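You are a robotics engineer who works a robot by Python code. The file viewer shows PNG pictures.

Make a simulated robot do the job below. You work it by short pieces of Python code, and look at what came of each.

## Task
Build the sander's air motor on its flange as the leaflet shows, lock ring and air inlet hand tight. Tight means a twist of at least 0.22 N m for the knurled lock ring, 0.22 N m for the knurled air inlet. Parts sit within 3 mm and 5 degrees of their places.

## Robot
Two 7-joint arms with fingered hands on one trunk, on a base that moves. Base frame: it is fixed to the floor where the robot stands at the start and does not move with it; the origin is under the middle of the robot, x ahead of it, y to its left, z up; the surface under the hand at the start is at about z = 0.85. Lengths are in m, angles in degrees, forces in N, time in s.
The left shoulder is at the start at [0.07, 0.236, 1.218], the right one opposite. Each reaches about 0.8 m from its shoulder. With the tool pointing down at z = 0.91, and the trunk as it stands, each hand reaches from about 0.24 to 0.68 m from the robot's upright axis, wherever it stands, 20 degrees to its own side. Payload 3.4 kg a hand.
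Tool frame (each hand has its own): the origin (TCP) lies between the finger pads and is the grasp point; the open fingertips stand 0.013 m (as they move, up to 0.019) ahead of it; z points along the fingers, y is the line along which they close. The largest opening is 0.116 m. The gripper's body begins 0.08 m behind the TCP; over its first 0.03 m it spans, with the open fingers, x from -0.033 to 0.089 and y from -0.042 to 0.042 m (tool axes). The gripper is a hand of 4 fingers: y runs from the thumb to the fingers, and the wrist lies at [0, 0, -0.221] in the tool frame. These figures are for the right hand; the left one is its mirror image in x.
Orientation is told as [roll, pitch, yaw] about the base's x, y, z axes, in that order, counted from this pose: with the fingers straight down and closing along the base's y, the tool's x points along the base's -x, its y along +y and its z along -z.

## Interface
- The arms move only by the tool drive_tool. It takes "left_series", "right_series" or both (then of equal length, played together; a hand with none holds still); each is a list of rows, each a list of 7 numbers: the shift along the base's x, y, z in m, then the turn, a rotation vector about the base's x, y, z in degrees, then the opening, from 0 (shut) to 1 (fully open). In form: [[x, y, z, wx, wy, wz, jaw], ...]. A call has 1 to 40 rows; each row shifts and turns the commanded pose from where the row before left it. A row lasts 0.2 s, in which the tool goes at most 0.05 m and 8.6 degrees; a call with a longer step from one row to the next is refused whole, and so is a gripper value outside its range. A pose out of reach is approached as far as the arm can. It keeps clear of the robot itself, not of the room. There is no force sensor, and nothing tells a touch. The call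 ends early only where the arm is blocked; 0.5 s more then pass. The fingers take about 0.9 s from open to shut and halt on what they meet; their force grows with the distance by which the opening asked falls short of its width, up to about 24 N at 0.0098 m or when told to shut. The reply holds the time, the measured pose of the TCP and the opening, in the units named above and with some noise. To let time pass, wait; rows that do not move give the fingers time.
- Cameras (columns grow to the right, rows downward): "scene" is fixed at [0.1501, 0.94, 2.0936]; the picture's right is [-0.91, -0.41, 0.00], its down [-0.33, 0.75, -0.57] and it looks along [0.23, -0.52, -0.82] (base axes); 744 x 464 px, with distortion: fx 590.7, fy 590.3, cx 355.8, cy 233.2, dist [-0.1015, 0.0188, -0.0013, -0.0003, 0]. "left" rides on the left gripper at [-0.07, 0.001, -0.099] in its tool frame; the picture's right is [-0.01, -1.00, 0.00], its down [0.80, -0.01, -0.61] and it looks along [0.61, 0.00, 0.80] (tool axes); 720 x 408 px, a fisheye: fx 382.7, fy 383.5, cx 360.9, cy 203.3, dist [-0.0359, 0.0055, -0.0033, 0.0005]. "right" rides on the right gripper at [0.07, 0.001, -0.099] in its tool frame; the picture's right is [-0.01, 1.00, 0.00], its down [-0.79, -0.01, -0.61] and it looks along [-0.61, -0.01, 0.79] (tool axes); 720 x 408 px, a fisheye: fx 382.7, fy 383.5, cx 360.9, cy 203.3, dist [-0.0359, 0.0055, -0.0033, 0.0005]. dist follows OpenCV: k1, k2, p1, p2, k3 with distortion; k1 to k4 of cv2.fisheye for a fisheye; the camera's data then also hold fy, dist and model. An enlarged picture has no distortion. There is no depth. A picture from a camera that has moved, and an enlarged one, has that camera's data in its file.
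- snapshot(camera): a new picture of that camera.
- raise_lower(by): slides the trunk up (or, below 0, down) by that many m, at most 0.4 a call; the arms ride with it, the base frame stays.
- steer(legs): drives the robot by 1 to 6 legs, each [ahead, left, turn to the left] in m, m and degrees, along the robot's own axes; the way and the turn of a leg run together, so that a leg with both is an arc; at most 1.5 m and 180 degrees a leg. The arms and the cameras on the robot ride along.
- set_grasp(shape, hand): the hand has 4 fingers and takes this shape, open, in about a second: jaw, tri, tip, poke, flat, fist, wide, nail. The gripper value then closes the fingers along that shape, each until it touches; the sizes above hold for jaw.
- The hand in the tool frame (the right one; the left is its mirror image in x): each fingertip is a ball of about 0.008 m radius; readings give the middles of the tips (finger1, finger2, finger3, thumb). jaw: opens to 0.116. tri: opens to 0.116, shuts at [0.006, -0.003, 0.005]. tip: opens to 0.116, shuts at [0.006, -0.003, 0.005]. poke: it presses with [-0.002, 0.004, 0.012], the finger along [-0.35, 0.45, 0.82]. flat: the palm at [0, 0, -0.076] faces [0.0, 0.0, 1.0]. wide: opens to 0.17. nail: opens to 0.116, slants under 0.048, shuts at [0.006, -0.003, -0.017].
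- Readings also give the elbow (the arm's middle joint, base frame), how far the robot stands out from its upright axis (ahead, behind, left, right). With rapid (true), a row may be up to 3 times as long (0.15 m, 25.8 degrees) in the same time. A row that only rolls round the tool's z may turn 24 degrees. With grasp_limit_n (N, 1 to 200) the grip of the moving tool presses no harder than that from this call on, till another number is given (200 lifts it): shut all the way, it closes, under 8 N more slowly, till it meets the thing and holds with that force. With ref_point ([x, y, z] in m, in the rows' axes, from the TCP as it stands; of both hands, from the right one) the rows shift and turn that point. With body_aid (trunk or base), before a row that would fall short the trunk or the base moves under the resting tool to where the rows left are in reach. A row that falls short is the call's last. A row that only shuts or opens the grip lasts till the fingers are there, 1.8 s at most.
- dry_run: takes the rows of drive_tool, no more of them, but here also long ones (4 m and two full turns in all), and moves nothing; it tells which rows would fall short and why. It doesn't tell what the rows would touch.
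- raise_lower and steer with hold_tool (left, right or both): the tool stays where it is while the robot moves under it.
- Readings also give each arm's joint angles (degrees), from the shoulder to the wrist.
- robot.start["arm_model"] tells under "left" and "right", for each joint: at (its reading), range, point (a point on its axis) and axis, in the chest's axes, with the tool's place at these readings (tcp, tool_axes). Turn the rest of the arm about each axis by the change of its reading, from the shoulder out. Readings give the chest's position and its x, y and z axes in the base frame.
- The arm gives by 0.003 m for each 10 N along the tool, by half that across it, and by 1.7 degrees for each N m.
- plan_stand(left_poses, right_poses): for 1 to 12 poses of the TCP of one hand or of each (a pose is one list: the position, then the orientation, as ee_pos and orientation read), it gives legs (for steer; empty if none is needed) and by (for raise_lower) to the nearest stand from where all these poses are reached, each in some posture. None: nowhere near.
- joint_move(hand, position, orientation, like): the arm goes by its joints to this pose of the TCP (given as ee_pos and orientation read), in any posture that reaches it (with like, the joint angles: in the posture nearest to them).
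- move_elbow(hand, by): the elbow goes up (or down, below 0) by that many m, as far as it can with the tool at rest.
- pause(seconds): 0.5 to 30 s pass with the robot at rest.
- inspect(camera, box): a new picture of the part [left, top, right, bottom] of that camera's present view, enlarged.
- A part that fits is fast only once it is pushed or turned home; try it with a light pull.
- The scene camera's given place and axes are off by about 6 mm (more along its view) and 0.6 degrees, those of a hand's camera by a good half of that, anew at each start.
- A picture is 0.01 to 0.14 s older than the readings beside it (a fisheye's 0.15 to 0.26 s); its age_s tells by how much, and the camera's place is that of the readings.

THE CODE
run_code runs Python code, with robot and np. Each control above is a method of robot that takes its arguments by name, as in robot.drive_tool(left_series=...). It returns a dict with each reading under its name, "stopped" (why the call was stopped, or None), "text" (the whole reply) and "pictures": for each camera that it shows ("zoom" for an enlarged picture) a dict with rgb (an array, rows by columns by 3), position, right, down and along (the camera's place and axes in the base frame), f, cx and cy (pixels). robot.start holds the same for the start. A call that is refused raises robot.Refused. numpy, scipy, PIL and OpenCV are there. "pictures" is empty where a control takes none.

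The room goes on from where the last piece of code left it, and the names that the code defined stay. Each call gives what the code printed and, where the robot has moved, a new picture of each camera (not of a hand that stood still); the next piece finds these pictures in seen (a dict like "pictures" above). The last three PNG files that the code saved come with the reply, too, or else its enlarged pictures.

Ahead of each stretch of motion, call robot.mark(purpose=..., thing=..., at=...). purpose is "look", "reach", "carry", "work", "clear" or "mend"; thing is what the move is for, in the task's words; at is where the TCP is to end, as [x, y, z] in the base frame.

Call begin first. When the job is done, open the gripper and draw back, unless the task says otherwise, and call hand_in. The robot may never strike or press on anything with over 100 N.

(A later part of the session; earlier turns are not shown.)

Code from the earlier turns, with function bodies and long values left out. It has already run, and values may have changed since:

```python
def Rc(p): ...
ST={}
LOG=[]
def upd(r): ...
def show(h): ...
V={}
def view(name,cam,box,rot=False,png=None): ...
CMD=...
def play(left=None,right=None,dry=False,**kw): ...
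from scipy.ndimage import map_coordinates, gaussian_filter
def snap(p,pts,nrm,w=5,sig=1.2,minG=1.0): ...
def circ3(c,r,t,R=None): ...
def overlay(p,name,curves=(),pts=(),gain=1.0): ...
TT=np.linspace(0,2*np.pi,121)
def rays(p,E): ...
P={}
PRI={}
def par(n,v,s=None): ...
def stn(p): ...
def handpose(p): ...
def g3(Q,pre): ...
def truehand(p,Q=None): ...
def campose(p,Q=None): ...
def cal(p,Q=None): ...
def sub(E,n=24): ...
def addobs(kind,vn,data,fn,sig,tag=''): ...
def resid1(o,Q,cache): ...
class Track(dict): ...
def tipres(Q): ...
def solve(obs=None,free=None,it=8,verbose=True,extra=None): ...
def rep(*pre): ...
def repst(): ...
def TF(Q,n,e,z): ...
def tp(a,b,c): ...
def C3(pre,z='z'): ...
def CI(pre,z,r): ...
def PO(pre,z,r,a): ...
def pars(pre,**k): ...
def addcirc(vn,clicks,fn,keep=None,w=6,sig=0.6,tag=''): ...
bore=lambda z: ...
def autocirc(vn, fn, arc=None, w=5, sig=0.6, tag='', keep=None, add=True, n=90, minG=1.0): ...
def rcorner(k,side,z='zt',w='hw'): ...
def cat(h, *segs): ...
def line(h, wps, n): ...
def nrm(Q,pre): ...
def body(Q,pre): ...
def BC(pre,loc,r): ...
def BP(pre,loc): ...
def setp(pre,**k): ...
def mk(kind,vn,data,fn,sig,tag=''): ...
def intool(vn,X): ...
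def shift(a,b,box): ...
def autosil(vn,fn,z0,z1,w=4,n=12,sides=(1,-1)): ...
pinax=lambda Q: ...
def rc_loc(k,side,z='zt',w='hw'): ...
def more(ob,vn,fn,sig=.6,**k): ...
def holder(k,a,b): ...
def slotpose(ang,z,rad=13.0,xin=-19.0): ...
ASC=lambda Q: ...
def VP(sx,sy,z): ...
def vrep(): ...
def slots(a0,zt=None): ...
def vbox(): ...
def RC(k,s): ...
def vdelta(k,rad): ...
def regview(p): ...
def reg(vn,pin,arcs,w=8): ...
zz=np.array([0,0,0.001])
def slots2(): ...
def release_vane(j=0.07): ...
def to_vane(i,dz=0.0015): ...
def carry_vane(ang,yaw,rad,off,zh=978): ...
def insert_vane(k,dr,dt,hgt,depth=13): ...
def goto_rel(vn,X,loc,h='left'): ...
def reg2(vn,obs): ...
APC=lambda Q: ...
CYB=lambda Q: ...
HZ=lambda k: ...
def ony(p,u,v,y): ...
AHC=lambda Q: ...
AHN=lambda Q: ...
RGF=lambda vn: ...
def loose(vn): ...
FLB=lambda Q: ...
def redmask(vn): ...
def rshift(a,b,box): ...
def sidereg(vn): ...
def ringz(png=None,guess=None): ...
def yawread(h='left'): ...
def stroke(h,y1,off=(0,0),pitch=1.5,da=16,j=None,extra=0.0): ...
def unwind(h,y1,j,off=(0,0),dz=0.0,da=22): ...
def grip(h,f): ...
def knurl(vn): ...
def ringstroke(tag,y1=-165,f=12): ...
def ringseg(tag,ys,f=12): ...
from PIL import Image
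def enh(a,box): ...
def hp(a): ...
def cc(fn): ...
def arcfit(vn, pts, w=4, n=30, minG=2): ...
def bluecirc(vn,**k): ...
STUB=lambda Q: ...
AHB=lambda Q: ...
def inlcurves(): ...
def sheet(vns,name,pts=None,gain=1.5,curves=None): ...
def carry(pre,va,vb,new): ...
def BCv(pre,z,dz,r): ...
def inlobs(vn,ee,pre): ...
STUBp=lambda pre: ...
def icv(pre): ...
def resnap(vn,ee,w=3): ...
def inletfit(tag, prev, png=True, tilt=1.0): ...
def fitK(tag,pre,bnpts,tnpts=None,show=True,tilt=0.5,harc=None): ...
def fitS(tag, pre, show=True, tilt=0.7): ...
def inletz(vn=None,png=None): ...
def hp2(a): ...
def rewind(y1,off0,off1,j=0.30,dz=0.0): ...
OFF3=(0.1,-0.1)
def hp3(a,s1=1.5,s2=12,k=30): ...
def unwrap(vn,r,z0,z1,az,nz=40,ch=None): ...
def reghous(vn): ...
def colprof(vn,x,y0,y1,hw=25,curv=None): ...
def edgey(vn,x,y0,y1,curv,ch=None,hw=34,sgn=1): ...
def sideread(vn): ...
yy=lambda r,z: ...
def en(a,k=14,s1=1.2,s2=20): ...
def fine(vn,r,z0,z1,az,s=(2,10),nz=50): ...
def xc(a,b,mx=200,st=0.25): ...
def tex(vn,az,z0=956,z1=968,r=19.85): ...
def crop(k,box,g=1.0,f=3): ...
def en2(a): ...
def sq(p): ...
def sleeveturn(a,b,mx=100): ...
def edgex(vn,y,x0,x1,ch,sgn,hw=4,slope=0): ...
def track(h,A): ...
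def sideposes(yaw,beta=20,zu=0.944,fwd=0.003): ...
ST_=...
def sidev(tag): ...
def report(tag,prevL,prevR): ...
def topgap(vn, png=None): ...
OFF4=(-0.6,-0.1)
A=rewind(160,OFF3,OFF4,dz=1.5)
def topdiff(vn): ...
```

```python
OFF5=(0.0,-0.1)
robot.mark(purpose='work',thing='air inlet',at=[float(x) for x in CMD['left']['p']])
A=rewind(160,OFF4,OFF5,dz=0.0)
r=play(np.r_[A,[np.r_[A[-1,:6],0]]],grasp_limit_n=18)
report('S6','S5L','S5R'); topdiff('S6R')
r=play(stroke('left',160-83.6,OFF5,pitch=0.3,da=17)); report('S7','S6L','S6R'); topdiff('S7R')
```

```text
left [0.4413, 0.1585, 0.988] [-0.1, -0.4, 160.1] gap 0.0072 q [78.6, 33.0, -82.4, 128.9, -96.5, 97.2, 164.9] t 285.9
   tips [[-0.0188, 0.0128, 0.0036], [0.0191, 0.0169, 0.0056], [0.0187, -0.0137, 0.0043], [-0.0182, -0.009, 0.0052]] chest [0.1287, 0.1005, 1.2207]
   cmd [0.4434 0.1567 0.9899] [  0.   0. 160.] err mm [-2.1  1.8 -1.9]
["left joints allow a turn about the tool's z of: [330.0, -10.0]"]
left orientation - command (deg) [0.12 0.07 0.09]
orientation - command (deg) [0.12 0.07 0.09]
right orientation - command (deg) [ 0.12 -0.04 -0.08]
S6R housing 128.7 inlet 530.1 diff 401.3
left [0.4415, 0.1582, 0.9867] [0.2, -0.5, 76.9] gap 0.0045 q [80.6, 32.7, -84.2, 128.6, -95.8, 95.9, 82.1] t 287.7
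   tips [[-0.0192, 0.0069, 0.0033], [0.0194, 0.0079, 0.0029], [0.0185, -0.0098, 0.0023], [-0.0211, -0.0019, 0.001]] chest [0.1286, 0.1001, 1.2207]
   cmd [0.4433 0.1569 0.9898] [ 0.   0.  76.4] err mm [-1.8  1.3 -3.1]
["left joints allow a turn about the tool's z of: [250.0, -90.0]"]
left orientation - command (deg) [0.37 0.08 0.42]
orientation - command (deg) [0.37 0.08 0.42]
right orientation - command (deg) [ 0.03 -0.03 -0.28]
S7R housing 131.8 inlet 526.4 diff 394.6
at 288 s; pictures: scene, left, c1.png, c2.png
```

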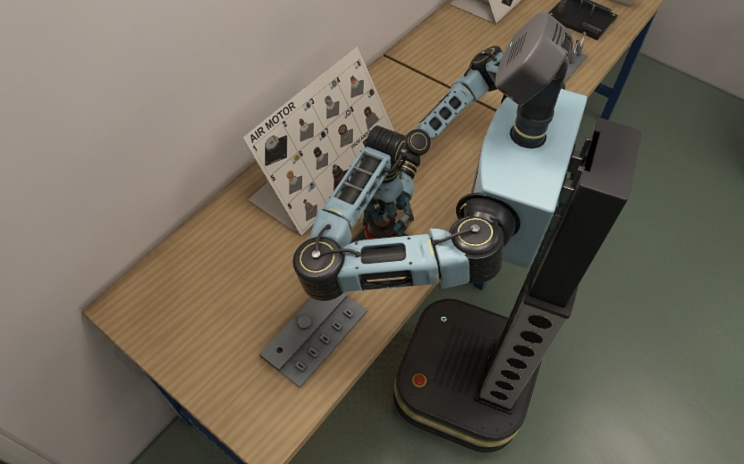

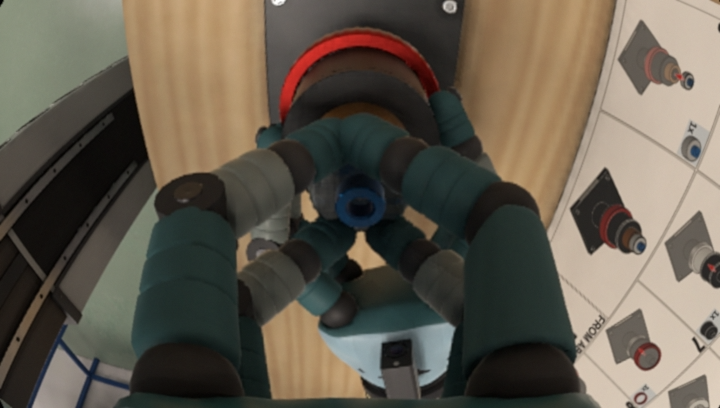

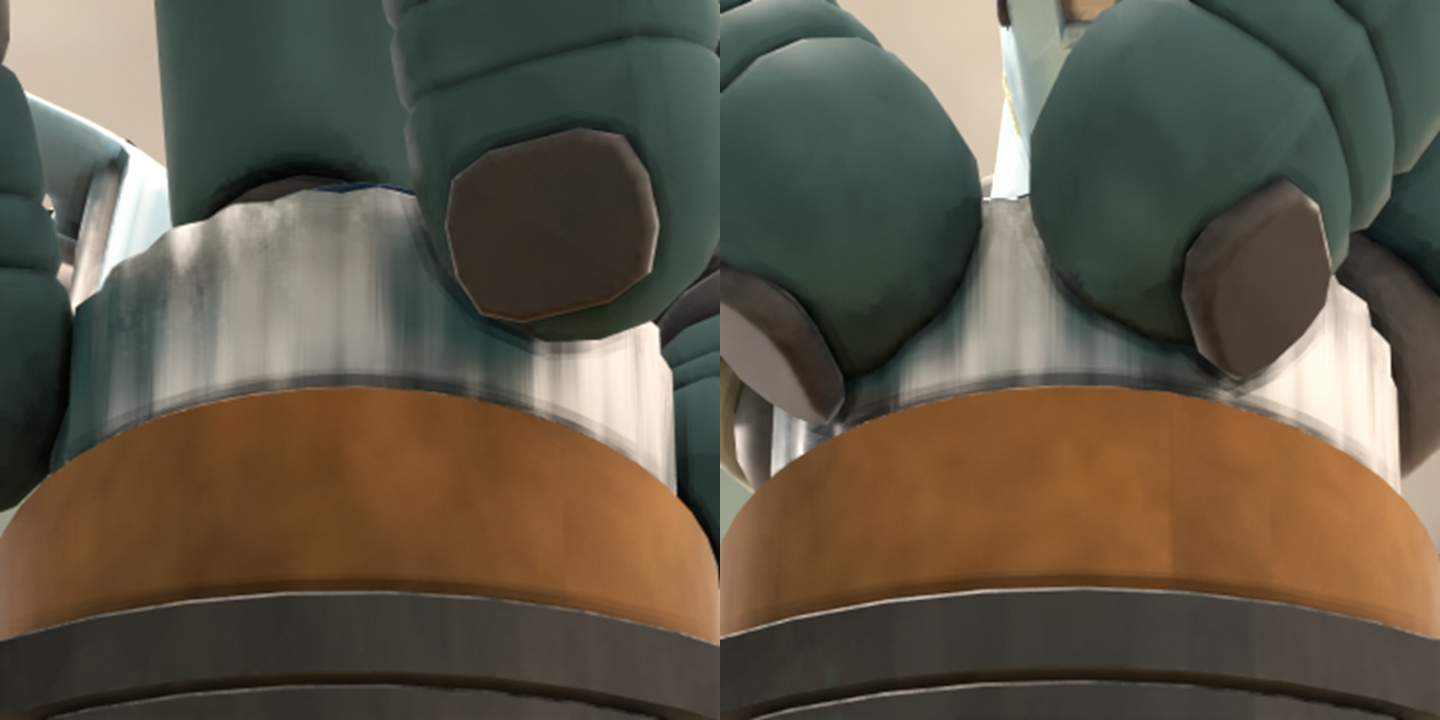

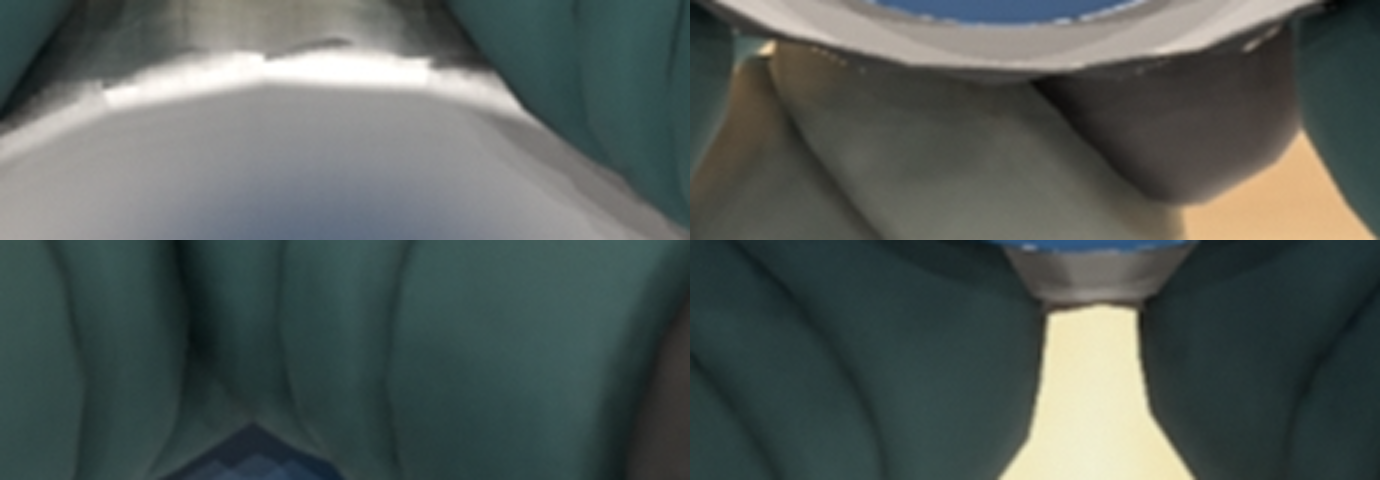

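```python
ks=['S0R','S1R','S2R','S3R','S4R','S5R','S6R','S7R']
def en3(a):
    r=a[...,0].astype(float); g=gaussian_filter(r,3)-gaussian_filter(r,22); return np.clip(128+g*35,0,255).astype(np.uint8)
T=[en3(V[k]['rgb'][::-1,::-1])[400:600] for k in ks]
Image.fromarray(np.concatenate([np.concatenate(T[:4],0),np.concatenate(T[4:],0)],1)).save('c1.png')
view('S7w','right',[270,230,460,400],png='c2.png',rot=True)
view('S7x','left',[275,95,445,265],png='c3.png')
for k in ['K8a','S1L','S2L','S3L','S4L','S5L','S6L','S7L']:
    a=V[k]['rgb'].astype(int); m=(a[...,2]-a[...,0]>35)&(a[...,2]-a[...,1]>12); m[:330]=False; ys,xs=np.nonzero(m)
    print(k,'collar x %.1f width %.1f far edge y %.1f'%((np.percentile(xs,0.3)+np.percentile(xs,99.7))/2,np.percentile(xs,99.7)-np.percentile(xs,0.3),np.percentile(ys,99.8)),V[k]['st']['left_ee_pos'],V[k]['st']['left_finger_gap'])
```

```text
K8a collar x 342.5 width 201.0 far edge y 596.0 [0.4433, 0.1575, 0.9864] 0.0111
S1L collar x 352.5 width 201.0 far edge y 597.0 [0.4419, 0.158, 0.9849] 0.0103
S2L collar x 351.5 width 203.0 far edge y 594.0 [0.4432, 0.1575, 0.9851] 0.0106
S3L collar x 344.0 width 200.0 far edge y 582.0 [0.4419, 0.1575, 0.9863] 0.0114
S4L collar x 356.0 width 200.0 far edge y 576.0 [0.4415, 0.1578, 0.9861] 0.0096
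S5L collar x 354.5 width 201.0 far edge y 569.0 [0.4424, 0.1571, 0.9859] 0.008
S6L collar x 333.5 width 195.0 far edge y 561.0 [0.4413, 0.1585, 0.988] 0.0072
S7L collar x 362.0 width 198.0 far edge y 557.0 [0.4415, 0.1582, 0.9867] 0.0045
at 288 s; pictures: c1.png, c2.png, c3.png
```

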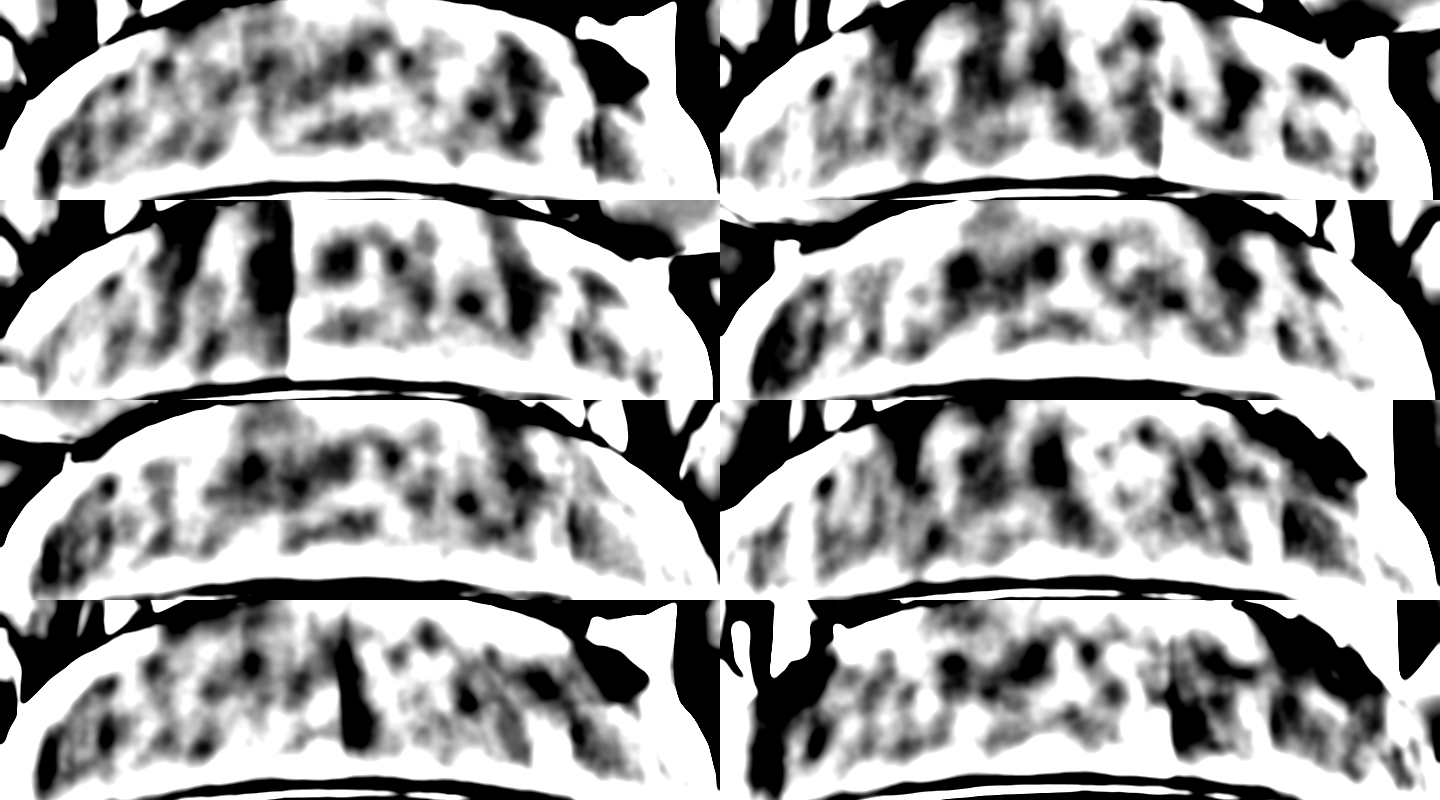

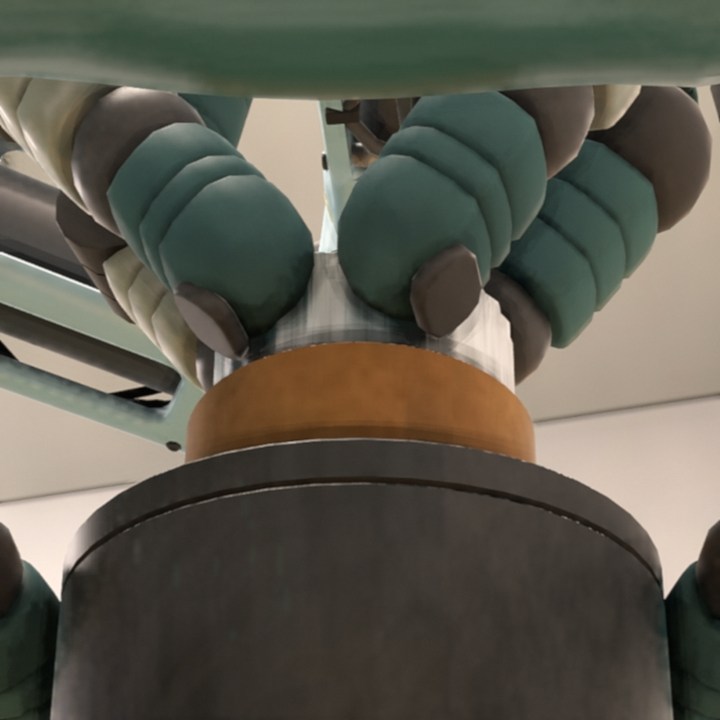

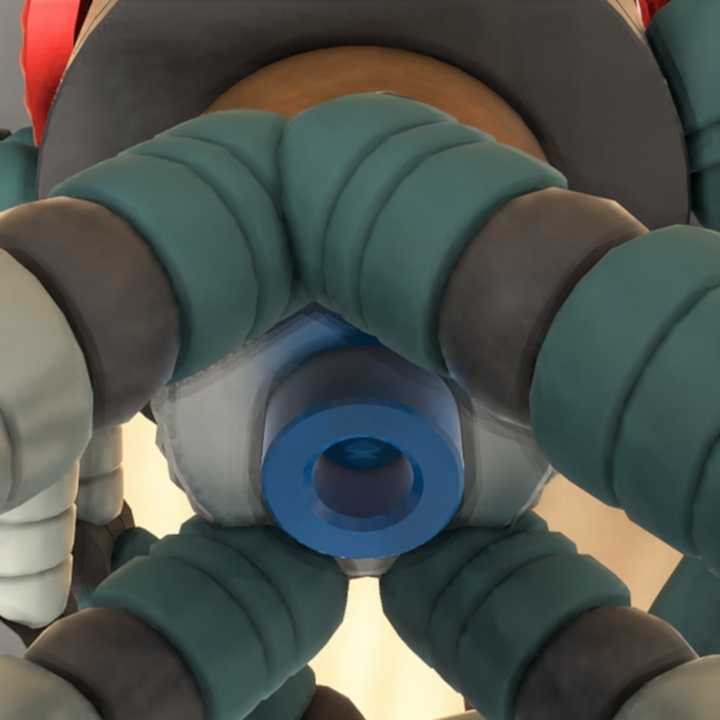

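```python
p0=CMD['left']['p'].copy(); tg=p0-3.0*zz
robot.mark(purpose='mend',thing='air inlet (grip it lower)',at=[float(x) for x in tg])
r=play(cat('left',([(None,None,0.27)],dict(n=1)),([(tg,None,None)],dict(n=2))))
vn='T0L'; view(vn,'left',[275,95,445,265]); loose(vn); sidev('T0R'); topdiff('T0R')
def collarfit(vn,pre,png=None):
    t,R=truehand(V[vn]); y=CMD['left']['o'][2]; a=V[vn]['rgb'].astype(int); m=(a[...,2]-a[...,0]>35)&(a[...,2]-a[...,1]>12); m[:330]=False; ys,xs=np.nonzero(m)
    x0=(np.percentile(xs,0.3)+np.percentile(xs,99.7))/2; y0=np.percentile(ys,99.8)-78
    E=arcfit(vn,[(x0+100*np.cos(u),y0+78*np.sin(u)) for u in np.radians([-5,30,60,90,120,150,185])],w=5,n=40)
    c=t*1000+R@np.array([0,0,13]); pars(pre,x=c[0],y=c[1],z=c[2],nx=0,ny=0,a=0)
    ob=[mk('circ',vn,E,BCv(pre,'ai.hc',-0.4,'ai.r'),0.7)]; solve(ob,free=[pre+'.x',pre+'.y',pre+'.z'],verbose=False)
    ee={'col':E}
    for it in range(2):
        A=lambda arc:autocirc(vn,BCv(pre,'ai.hb',-0.7,'ai.rb'),arc=arc,w=8,add=False,minG=4)
        ee['bl']=A((y+80,y+112)); ee['br']=A((y-112,y-80))
        solve(inlobs(vn,ee,pre),free=[pre+'.x',pre+'.y',pre+'.z'],verbose=False)
    print(vn,'inlet bottom in tool',intool(vn,C3(pre)(P)).round(2))
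    if png: overlay(cal(vn),png,icv(pre)[3:6],list(ee.values()),gain=1.2)
collarfit(vn,'ht0','c1.png'); Image.fromarray(V['T0R']['rgb'][::-1,::-1]).save('c2.png')
```

```text
left [0.4413, 0.1575, 0.9849] [0.4, -0.5, 76.6] gap 0.0318 q [80.3, 33.0, -84.6, 128.7, -96.3, 95.6, 81.7] t 290.0
   tips [[-0.0199, 0.0241, 0.0043], [0.0189, 0.0231, 0.005], [0.0191, -0.024, 0.0047], [-0.0186, -0.025, 0.0048]] chest [0.1288, 0.1002, 1.2207]
   cmd [0.4433 0.1569 0.9868] [ 0.   0.  76.4] err mm [-2.   0.6 -1.9]
["left joints allow a turn about the tool's z of: [250.0, -90.0]"]
T0R housing 128.7 inlet 526.1 diff 397.4
T0L inlet bottom in tool [ 0.28 -0.82 13.18]
at 290 s; pictures: scene, left, c1.png, c2.png
```

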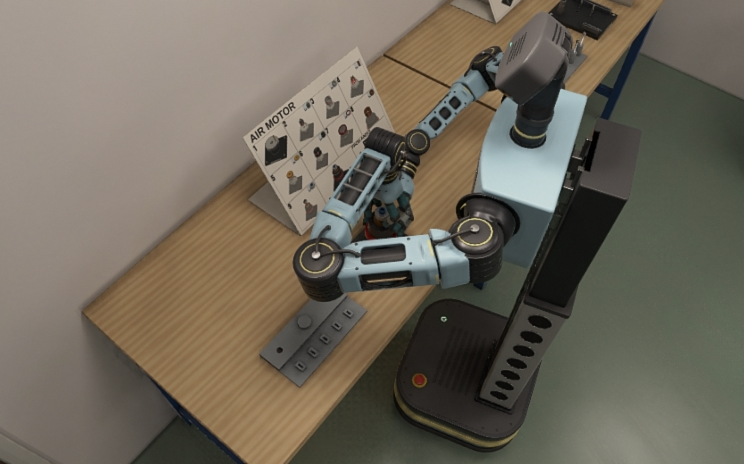

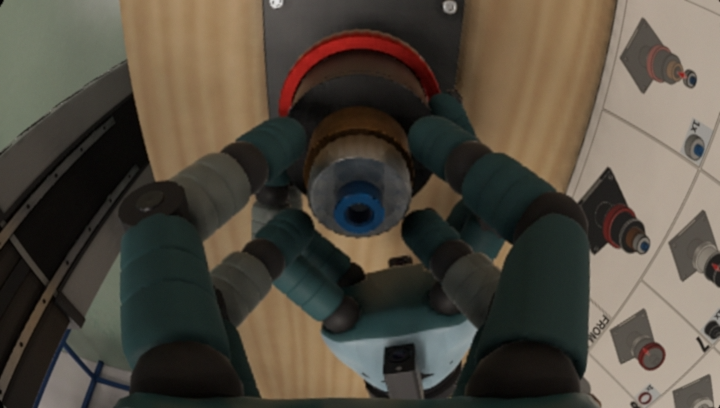

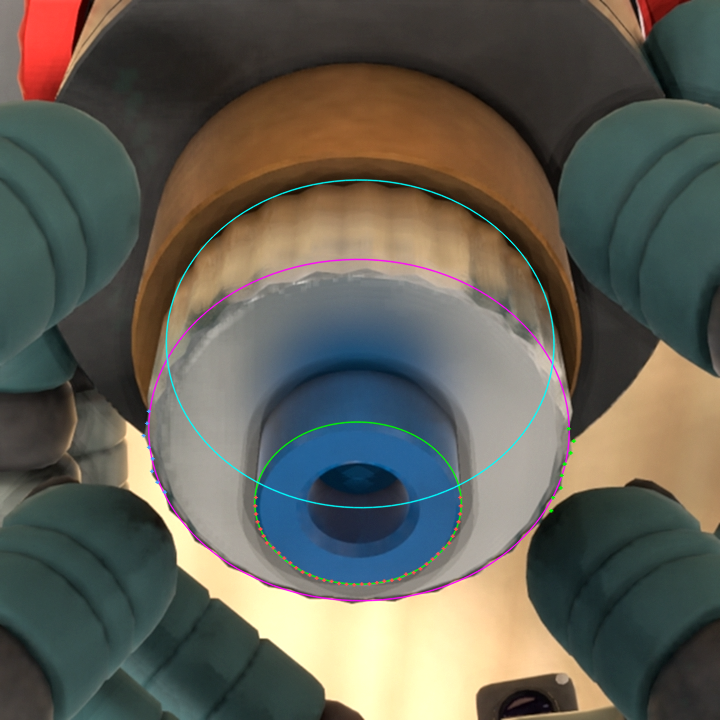

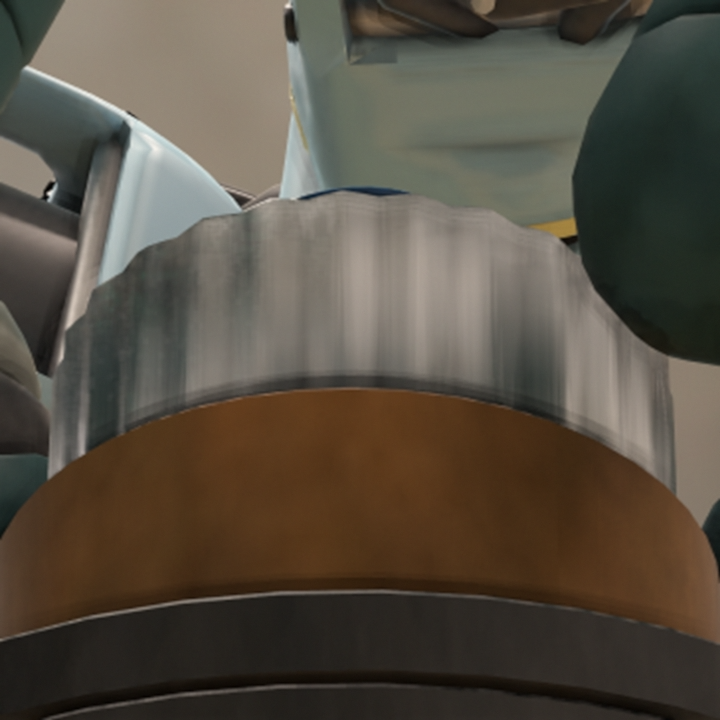

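```python
p0=CMD['left']['p'].copy(); tg=p0-1.3*zz
robot.mark(purpose='work',thing='air inlet',at=[float(x) for x in tg])
r=play(cat('left',([(tg,None,0.24)],dict(n=1)),([(None,None,0)],{})),grasp_limit_n=22)
report('T1','T0L','T0R'); topdiff('T1R')
OFF6=(0.2,-0.4)
r=play(stroke('left',76.4-45,OFF6,pitch=0.6,da=12)); report('T2','T1L','T1R'); topdiff('T2R')
Image.fromarray(np.concatenate([V['T1L']['rgb'],V['T2L']['rgb']],1)).save('c3.png')
```

```text
left [0.4427, 0.1579, 0.9834] [0.3, -0.3, 76.6] gap 0.0092 q [80.1, 32.9, -84.7, 128.5, -96.5, 95.4, 81.6] t 291.5
   tips [[-0.0197, 0.0122, 0.0037], [0.0189, 0.0123, 0.0053], [0.0192, -0.0137, 0.0039], [-0.0206, -0.0113, 0.004]] chest [0.1302, 0.0976, 1.2213]
   cmd [0.4433 0.1569 0.9855] [ 0.   0.  76.4] err mm [-0.6  1.  -2.1]
["left joints allow a turn about the tool's z of: [250.0, -90.0]"]
left orientation - command (deg) [0.19 0.18 0.16]
orientation - command (deg) [0.19 0.18 0.16]
right orientation - command (deg) [-0.2  -0.27  0.16]
T1R housing 133.0 inlet 529.2 diff 396.2
left [0.4407, 0.1593, 0.9856] [0.6, -0.3, 32.0] gap 0.0025 q [81.5, 33.2, -85.5, 128.8, -95.6, 94.9, 37.1] t 293.2
   tips [[-0.0197, 0.01, 0.0028], [0.019, -0.0066, -0.0036], [0.019, -0.0102, 0.0041], [-0.0206, 0.0064, -0.0032]] chest [0.1262, 0.0962, 1.2209]
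   cmd [0.4436 0.157  0.9854] [ 0.   0.  31.4] err mm [-2.9  2.3  0.2]
["left joints allow a turn about the tool's z of: [200.0, -140.0]"]
left orientation - command (deg) [0.5  0.12 0.56]
orientation - command (deg) [0.5  0.12 0.56]
right orientation - command (deg) [-0.49 -0.07  0.23]
T2R housing 122.1 inlet 506.9 diff 384.8
at 293 s; pictures: scene, right, left, c1.png, c2.png, c3.png
```

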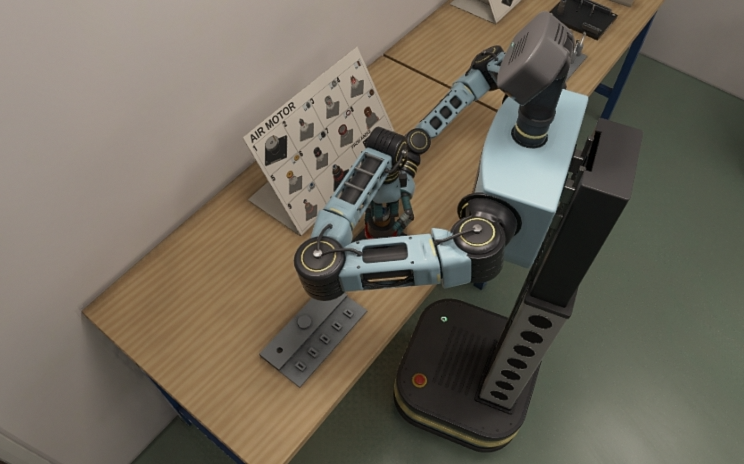

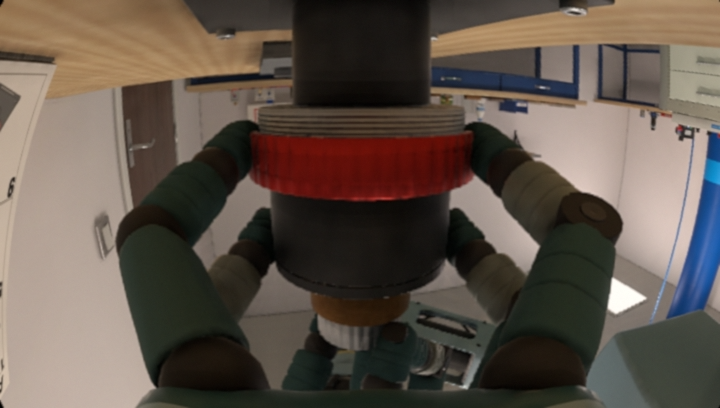

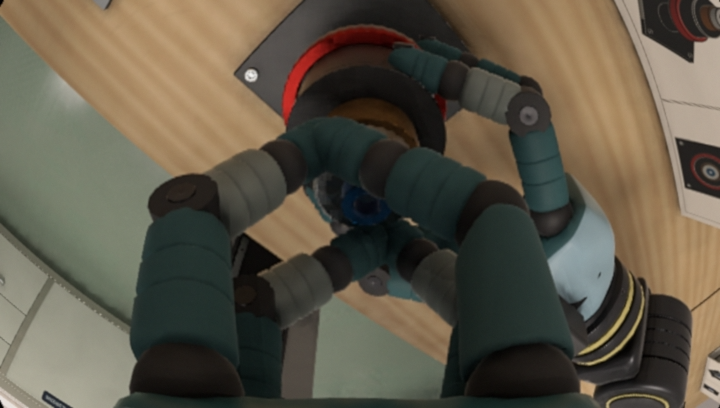

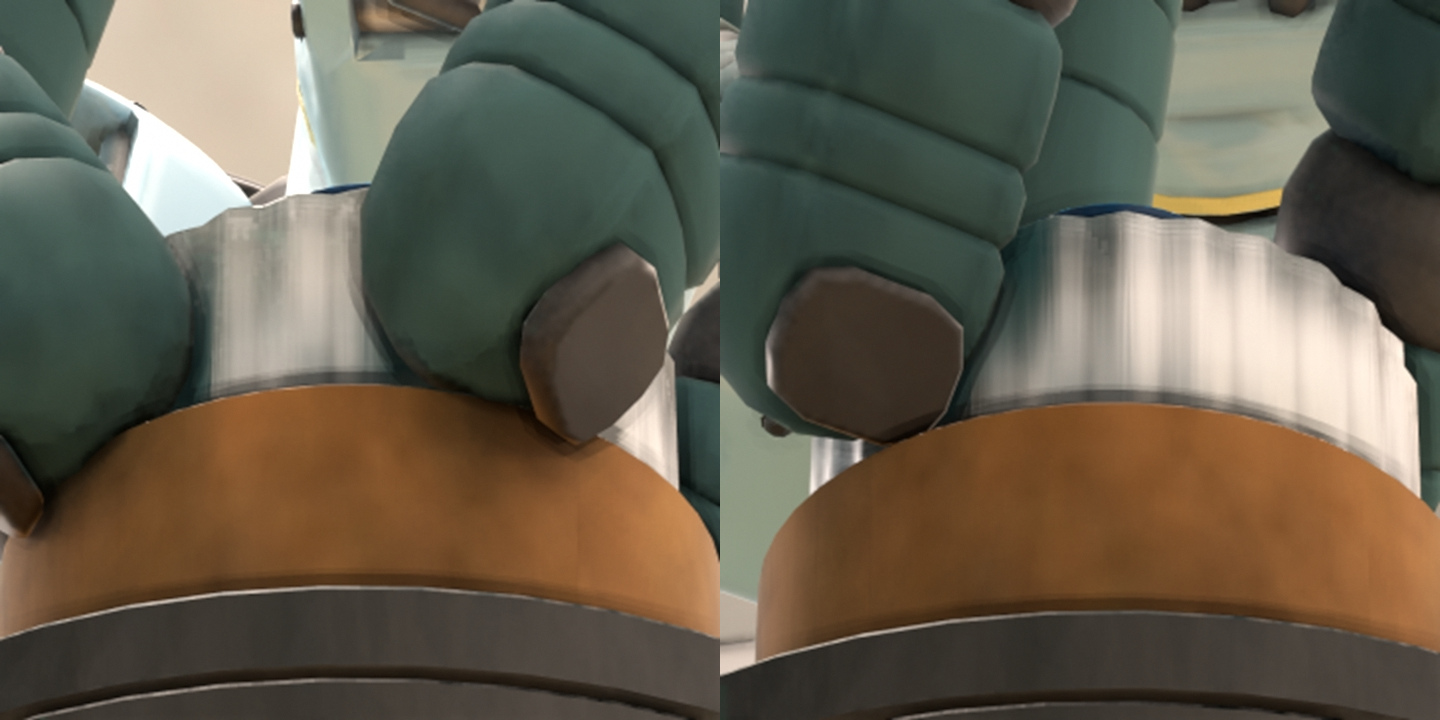

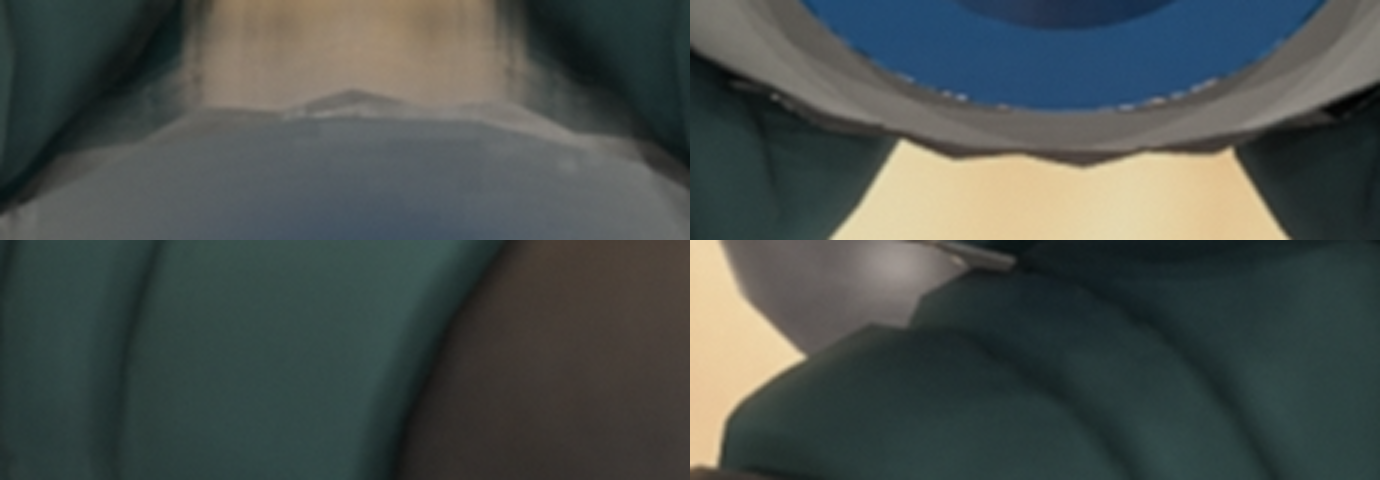

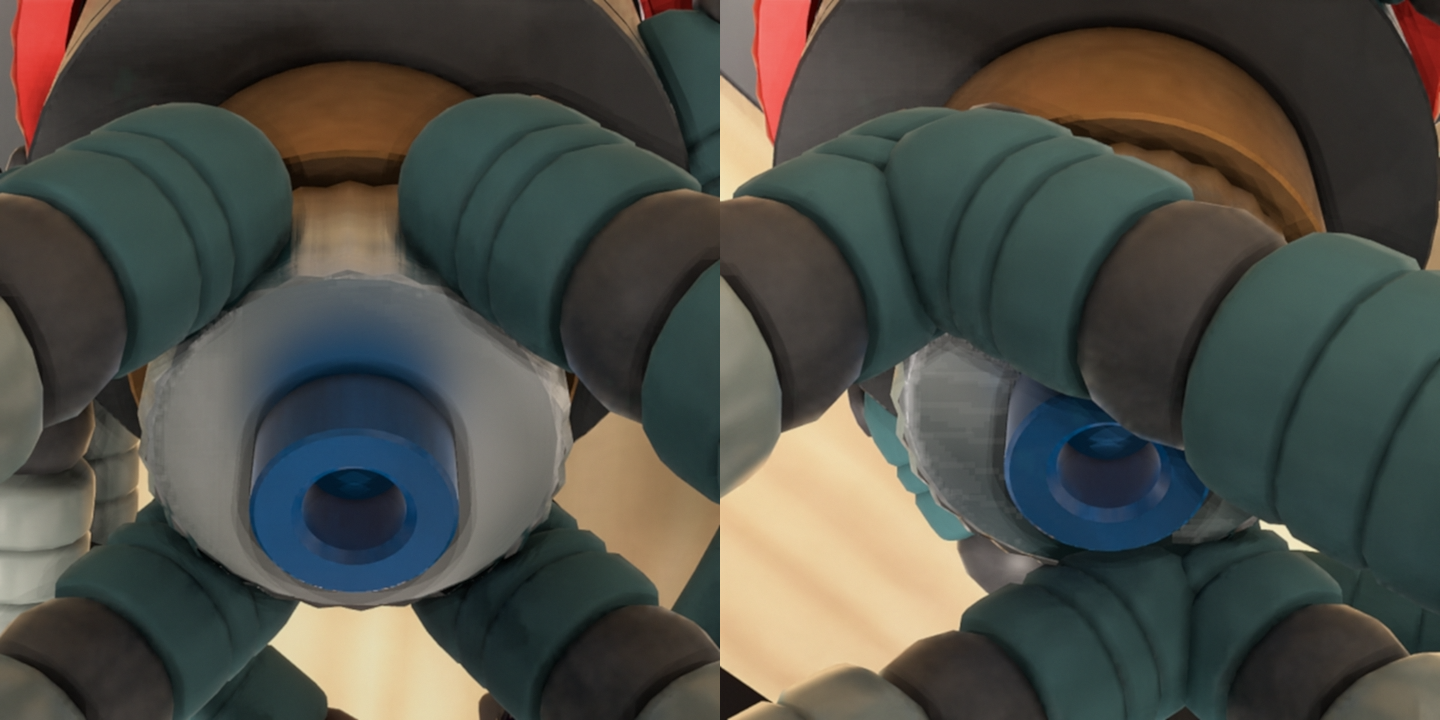

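```python
show('right'); print(CMD['right']); print({k:ST[k] for k in('robot x, y, heading','chest position','chest axes')})
for L in LOG[-8:]: print(L['time'],L['right_ee_pos'],L['right_orientation'],L['right_fingertips'],L['robot x, y, heading'],L['chest position'])
view('T2w','right',[200,60,530,390],png='c1.png',rot=True)
view('T2s','scene',[330,150,450,290],png='c2.png')
```

```text
right [0.441, 0.1481, 0.927] [0.1, -69.5, 91.0] gap 0.0595 q [41.8, 50.8, -82.3, 120.2, 108.1, -21.7, -154.8] t 293.2
   tips [[0.0182, 0.0357, 0.004], [-0.019, 0.0314, 0.0046], [-0.0195, -0.0371, 0.0047], [0.0192, -0.0412, 0.0039]] chest [0.1262, 0.0962, 1.2209]
{'p': array([0.4427, 0.1524, 0.9289]), 'o': array([  0., -70.,  91.]), 'j': np.float64(0.0)}
{'robot x, y, heading': [0.1261, 0.1018, -0.1], 'chest position': [0.1262, 0.0962, 1.2209], 'chest axes': [[1.0, 0.0001, -0.0005], [-0.0001, 1.0, 0.0013], [0.0005, -0.0013, 1.0]]}
274.2 [0.4426, 0.1513, 0.9279] [0.0, -70.1, 91.0] [[0.0194, 0.0429, 0.0045], [-0.0197, 0.0365, 0.0055], [-0.0192, -0.0379, 0.0048], [0.0189, -0.0447, 0.0041]] [0.1262, 0.1017, -0.1] [0.1299, 0.0991, 1.2158]
277.3 [0.4426, 0.1513, 0.9279] [-0.3, -70.0, 91.2] [[0.0194, 0.0429, 0.0045], [-0.0197, 0.0365, 0.0055], [-0.0192, -0.0379, 0.0048], [0.0189, -0.0447, 0.0041]] [0.1262, 0.1017, -0.1] [0.1296, 0.0991, 1.2201]
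279.8 [0.4426, 0.1513, 0.9279] [-0.3, -69.9, 91.1] [[0.0194, 0.0429, 0.0045], [-0.0197, 0.0365, 0.0055], [-0.0192, -0.0379, 0.0048], [0.0189, -0.0447, 0.0041]] [0.1262, 0.1017, -0.1] [0.1298, 0.0986, 1.2201]
285.9 [0.4426, 0.1513, 0.9279] [-0.3, -69.9, 91.1] [[0.0194, 0.0429, 0.0045], [-0.0197, 0.0365, 0.0055], [-0.0192, -0.0379, 0.0048], [0.0189, -0.0447, 0.0041]] [0.1262, 0.1018, -0.1] [0.1287, 0.1005, 1.2207]
287.7 [0.442, 0.1521, 0.9271] [0.1, -69.9, 90.6] [[0.0194, 0.0429, 0.0045], [-0.0197, 0.0365, 0.0055], [-0.0192, -0.0379, 0.0048], [0.0189, -0.0447, 0.0041]] [0.1262, 0.1017, -0.1] [0.1286, 0.1001, 1.2207]
290.0 [0.4418, 0.1519, 0.927] [0.0, -69.9, 91.0] [[0.0194, 0.0429, 0.0045], [-0.0197, 0.0365, 0.0055], [-0.0192, -0.0379, 0.0048], [0.0189, -0.0447, 0.0041]] [0.1262, 0.1017, -0.1] [0.1288, 0.1002, 1.2207]
291.5 [0.4423, 0.1498, 0.9276] [-0.4, -69.6, 91.4] [[0.0186, 0.0371, 0.0049], [-0.0191, 0.0324, 0.0046], [-0.0188, -0.0352, 0.0049], [0.0192, -0.0412, 0.0039]] [0.1262, 0.1017, -0.1] [0.1302, 0.0976, 1.2213]
293.2 [0.441, 0.1481, 0.927] [0.1, -69.5, 91.0] [[0.0182, 0.0357, 0.004], [-0.019, 0.0314, 0.0046], [-0.0195, -0.0371, 0.0047], [0.0192, -0.0412, 0.0039]] [0.1261, 0.1018, -0.1] [0.1262, 0.0962, 1.2209]
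at 293 s; pictures: c1.png, c2.png
```

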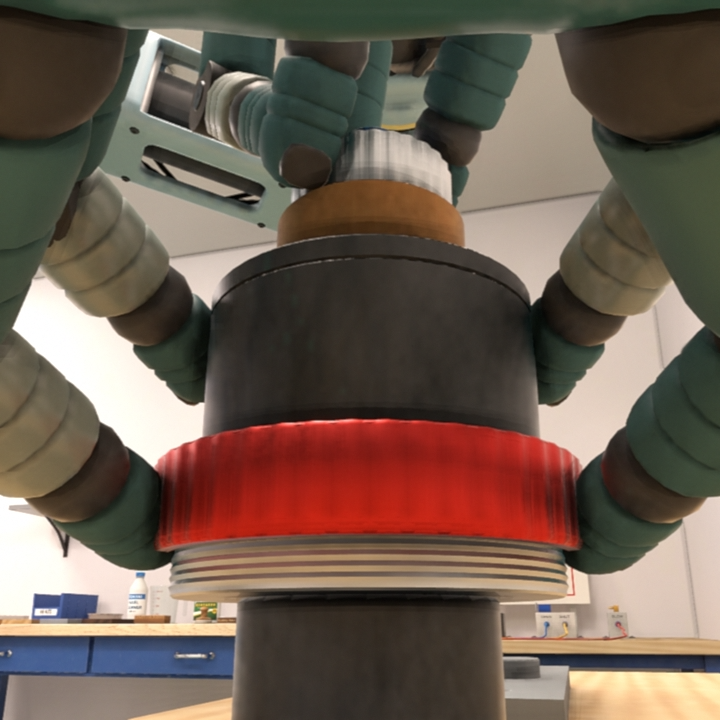

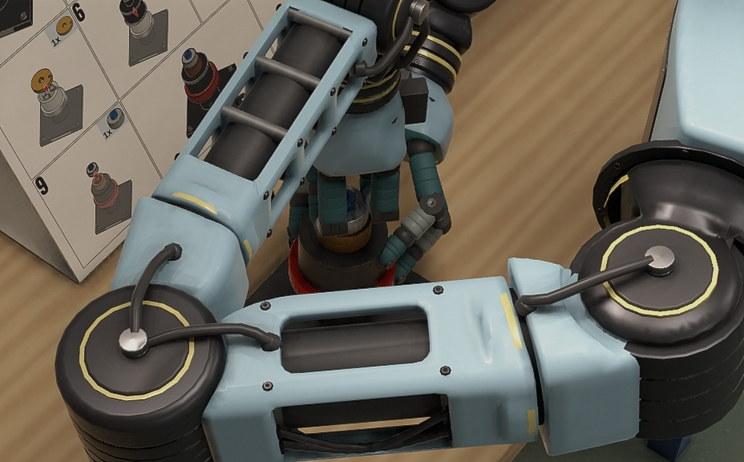

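```python
view('T2R2','right',[316,281,406,371])
ks=['T0R','T1R','T2R','T2R2']
T=[en3(V[k]['rgb'][::-1,::-1])[400:620] for k in ks]
Image.fromarray(np.concatenate([np.concatenate(T[:2],0),np.concatenate(T[2:],0)],1)).save('c1.png')
def teeth(vn):
    a=V[vn]['rgb'][::-1,::-1]; return a[160:420]
Image.fromarray(np.concatenate([np.concatenate([teeth(k) for k in ks[:2]],0),np.concatenate([teeth(k) for k in ks[2:]],0)],1)).save('c2.png')
print(robot.start['text'][:3000])
```

```text
time: 0.0
left_ee_pos: [0.3304, 0.416, 1.2143]
left_orientation: [-0.1, 0.1, 0.0]
left_finger_gap: 0.1159
left_shape: jaw
left_fingertips: [[-0.0185, 0.0659, 0.0043], [0.0188, 0.0656, 0.005], [0.0188, -0.0665, 0.0054], [-0.0192, -0.0661, 0.0052]]
left_joint angles: [24.5, 113.9, 2.3, 109.3, -58.8, 107.5, -70.5]
left_elbow: [0.0528, 0.4874, 1.3309]
right_ee_pos: [0.4103, 0.0223, 1.1747]
right_orientation: [-0.1, 0.1, 0.1]
right_finger_gap: 0.1158
right_shape: jaw
right_fingertips: [[0.0187, 0.0668, 0.0054], [-0.0184, 0.0658, 0.0048], [-0.0191, -0.0663, 0.0054], [0.019, -0.0668, 0.0054]]
right_joint angles: [97.3, 7.6, -66.0, 86.3, 96.3, -115.2, -8.2]
right_elbow: [0.3396, -0.2432, 1.2653]
trunk travel left (down, up): [-0.725, 0.215]
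robot x, y, heading: [-0.0009, -0.0018, 0.1]
stands out: [0.451, 0.263, 0.559, 0.311]
chest position: [0.0023, 0.0021, 1.2185]
chest axes: [[1.0, 0.0, -0.0021], [0.0, 1.0, -0.0015], [0.0021, 0.0015, 1.0]]
at 293 s; pictures: c1.png, c2.png
```

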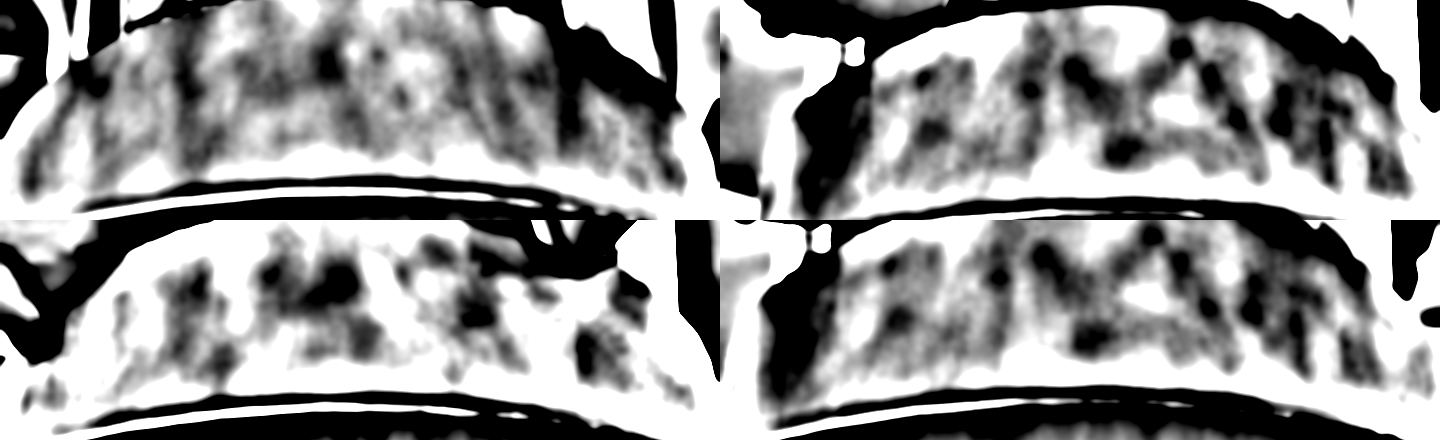

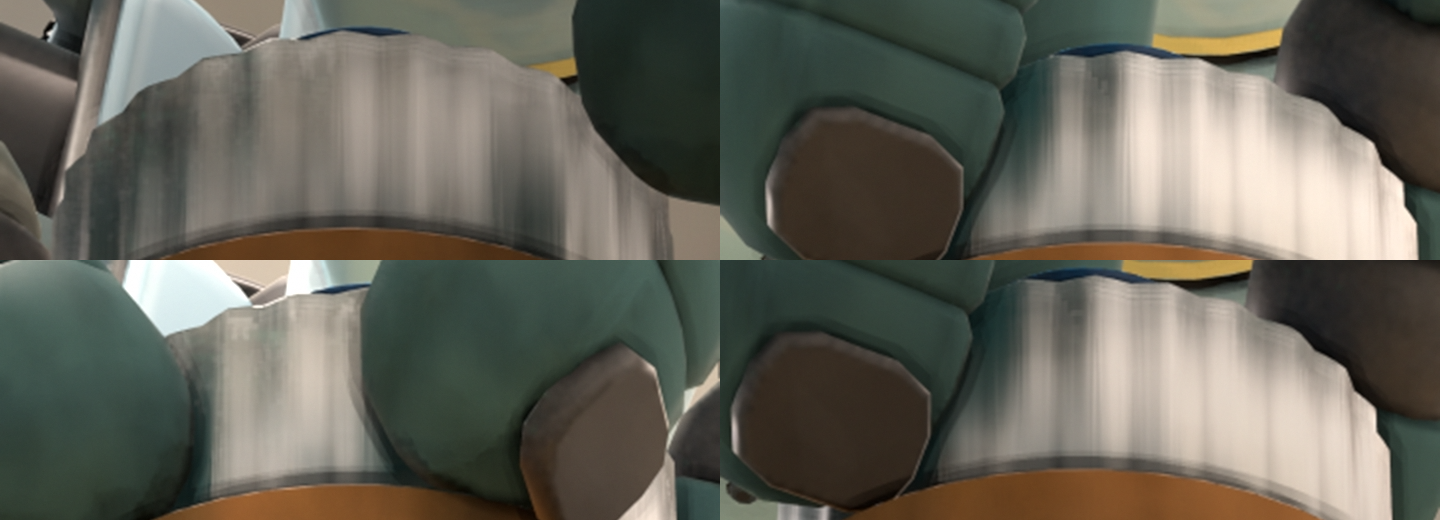

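```python
robot.mark(purpose='work',thing='air inlet',at=[float(x) for x in CMD['left']['p']])
r=play(cat('left',([(None,None,0.035)],dict(n=1)),([(None,None,None)],dict(n=2))))
report('T3','T2L','T2R'); show('right')
Image.fromarray(np.concatenate([V['T2L']['rgb'],V['T3L']['rgb']],1)).save('c2.png')
```

```text
left [0.4396, 0.1581, 0.989] [0.2, -0.3, 32.0] gap 0.0016 q [81.6, 33.4, -85.1, 129.0, -95.4, 94.9, 37.0] t 294.4
   tips [[-0.0186, 0.0119, 0.0054], [0.0189, -0.001, -0.0002], [0.0193, -0.0115, 0.0047], [-0.0212, 0.0021, -0.0018]] chest [0.1257, 0.0963, 1.221]
   cmd [0.4436 0.157  0.9854] [ 0.   0.  31.4] err mm [-4.   1.1  3.6]
["left joints allow a turn about the tool's z of: [200.0, -140.0]"]
left orientation - command (deg) [ 0.16 -0.02  0.48]
orientation - command (deg) [ 0.16 -0.02  0.48]
right orientation - command (deg) [-0.53 -0.14  0.21]
right [0.4411, 0.1481, 0.9271] [-0.1, -69.3, 91.2] gap 0.0595 q [41.9, 50.8, -82.3, 120.1, 108.0, -21.7, -154.8] t 294.4
   tips [[0.0182, 0.0357, 0.004], [-0.019, 0.0314, 0.0046], [-0.0195, -0.0371, 0.0047], [0.0192, -0.0412, 0.0039]] chest [0.1257, 0.0963, 1.221]
at 294 s; pictures: scene, c1.png, c2.png
```

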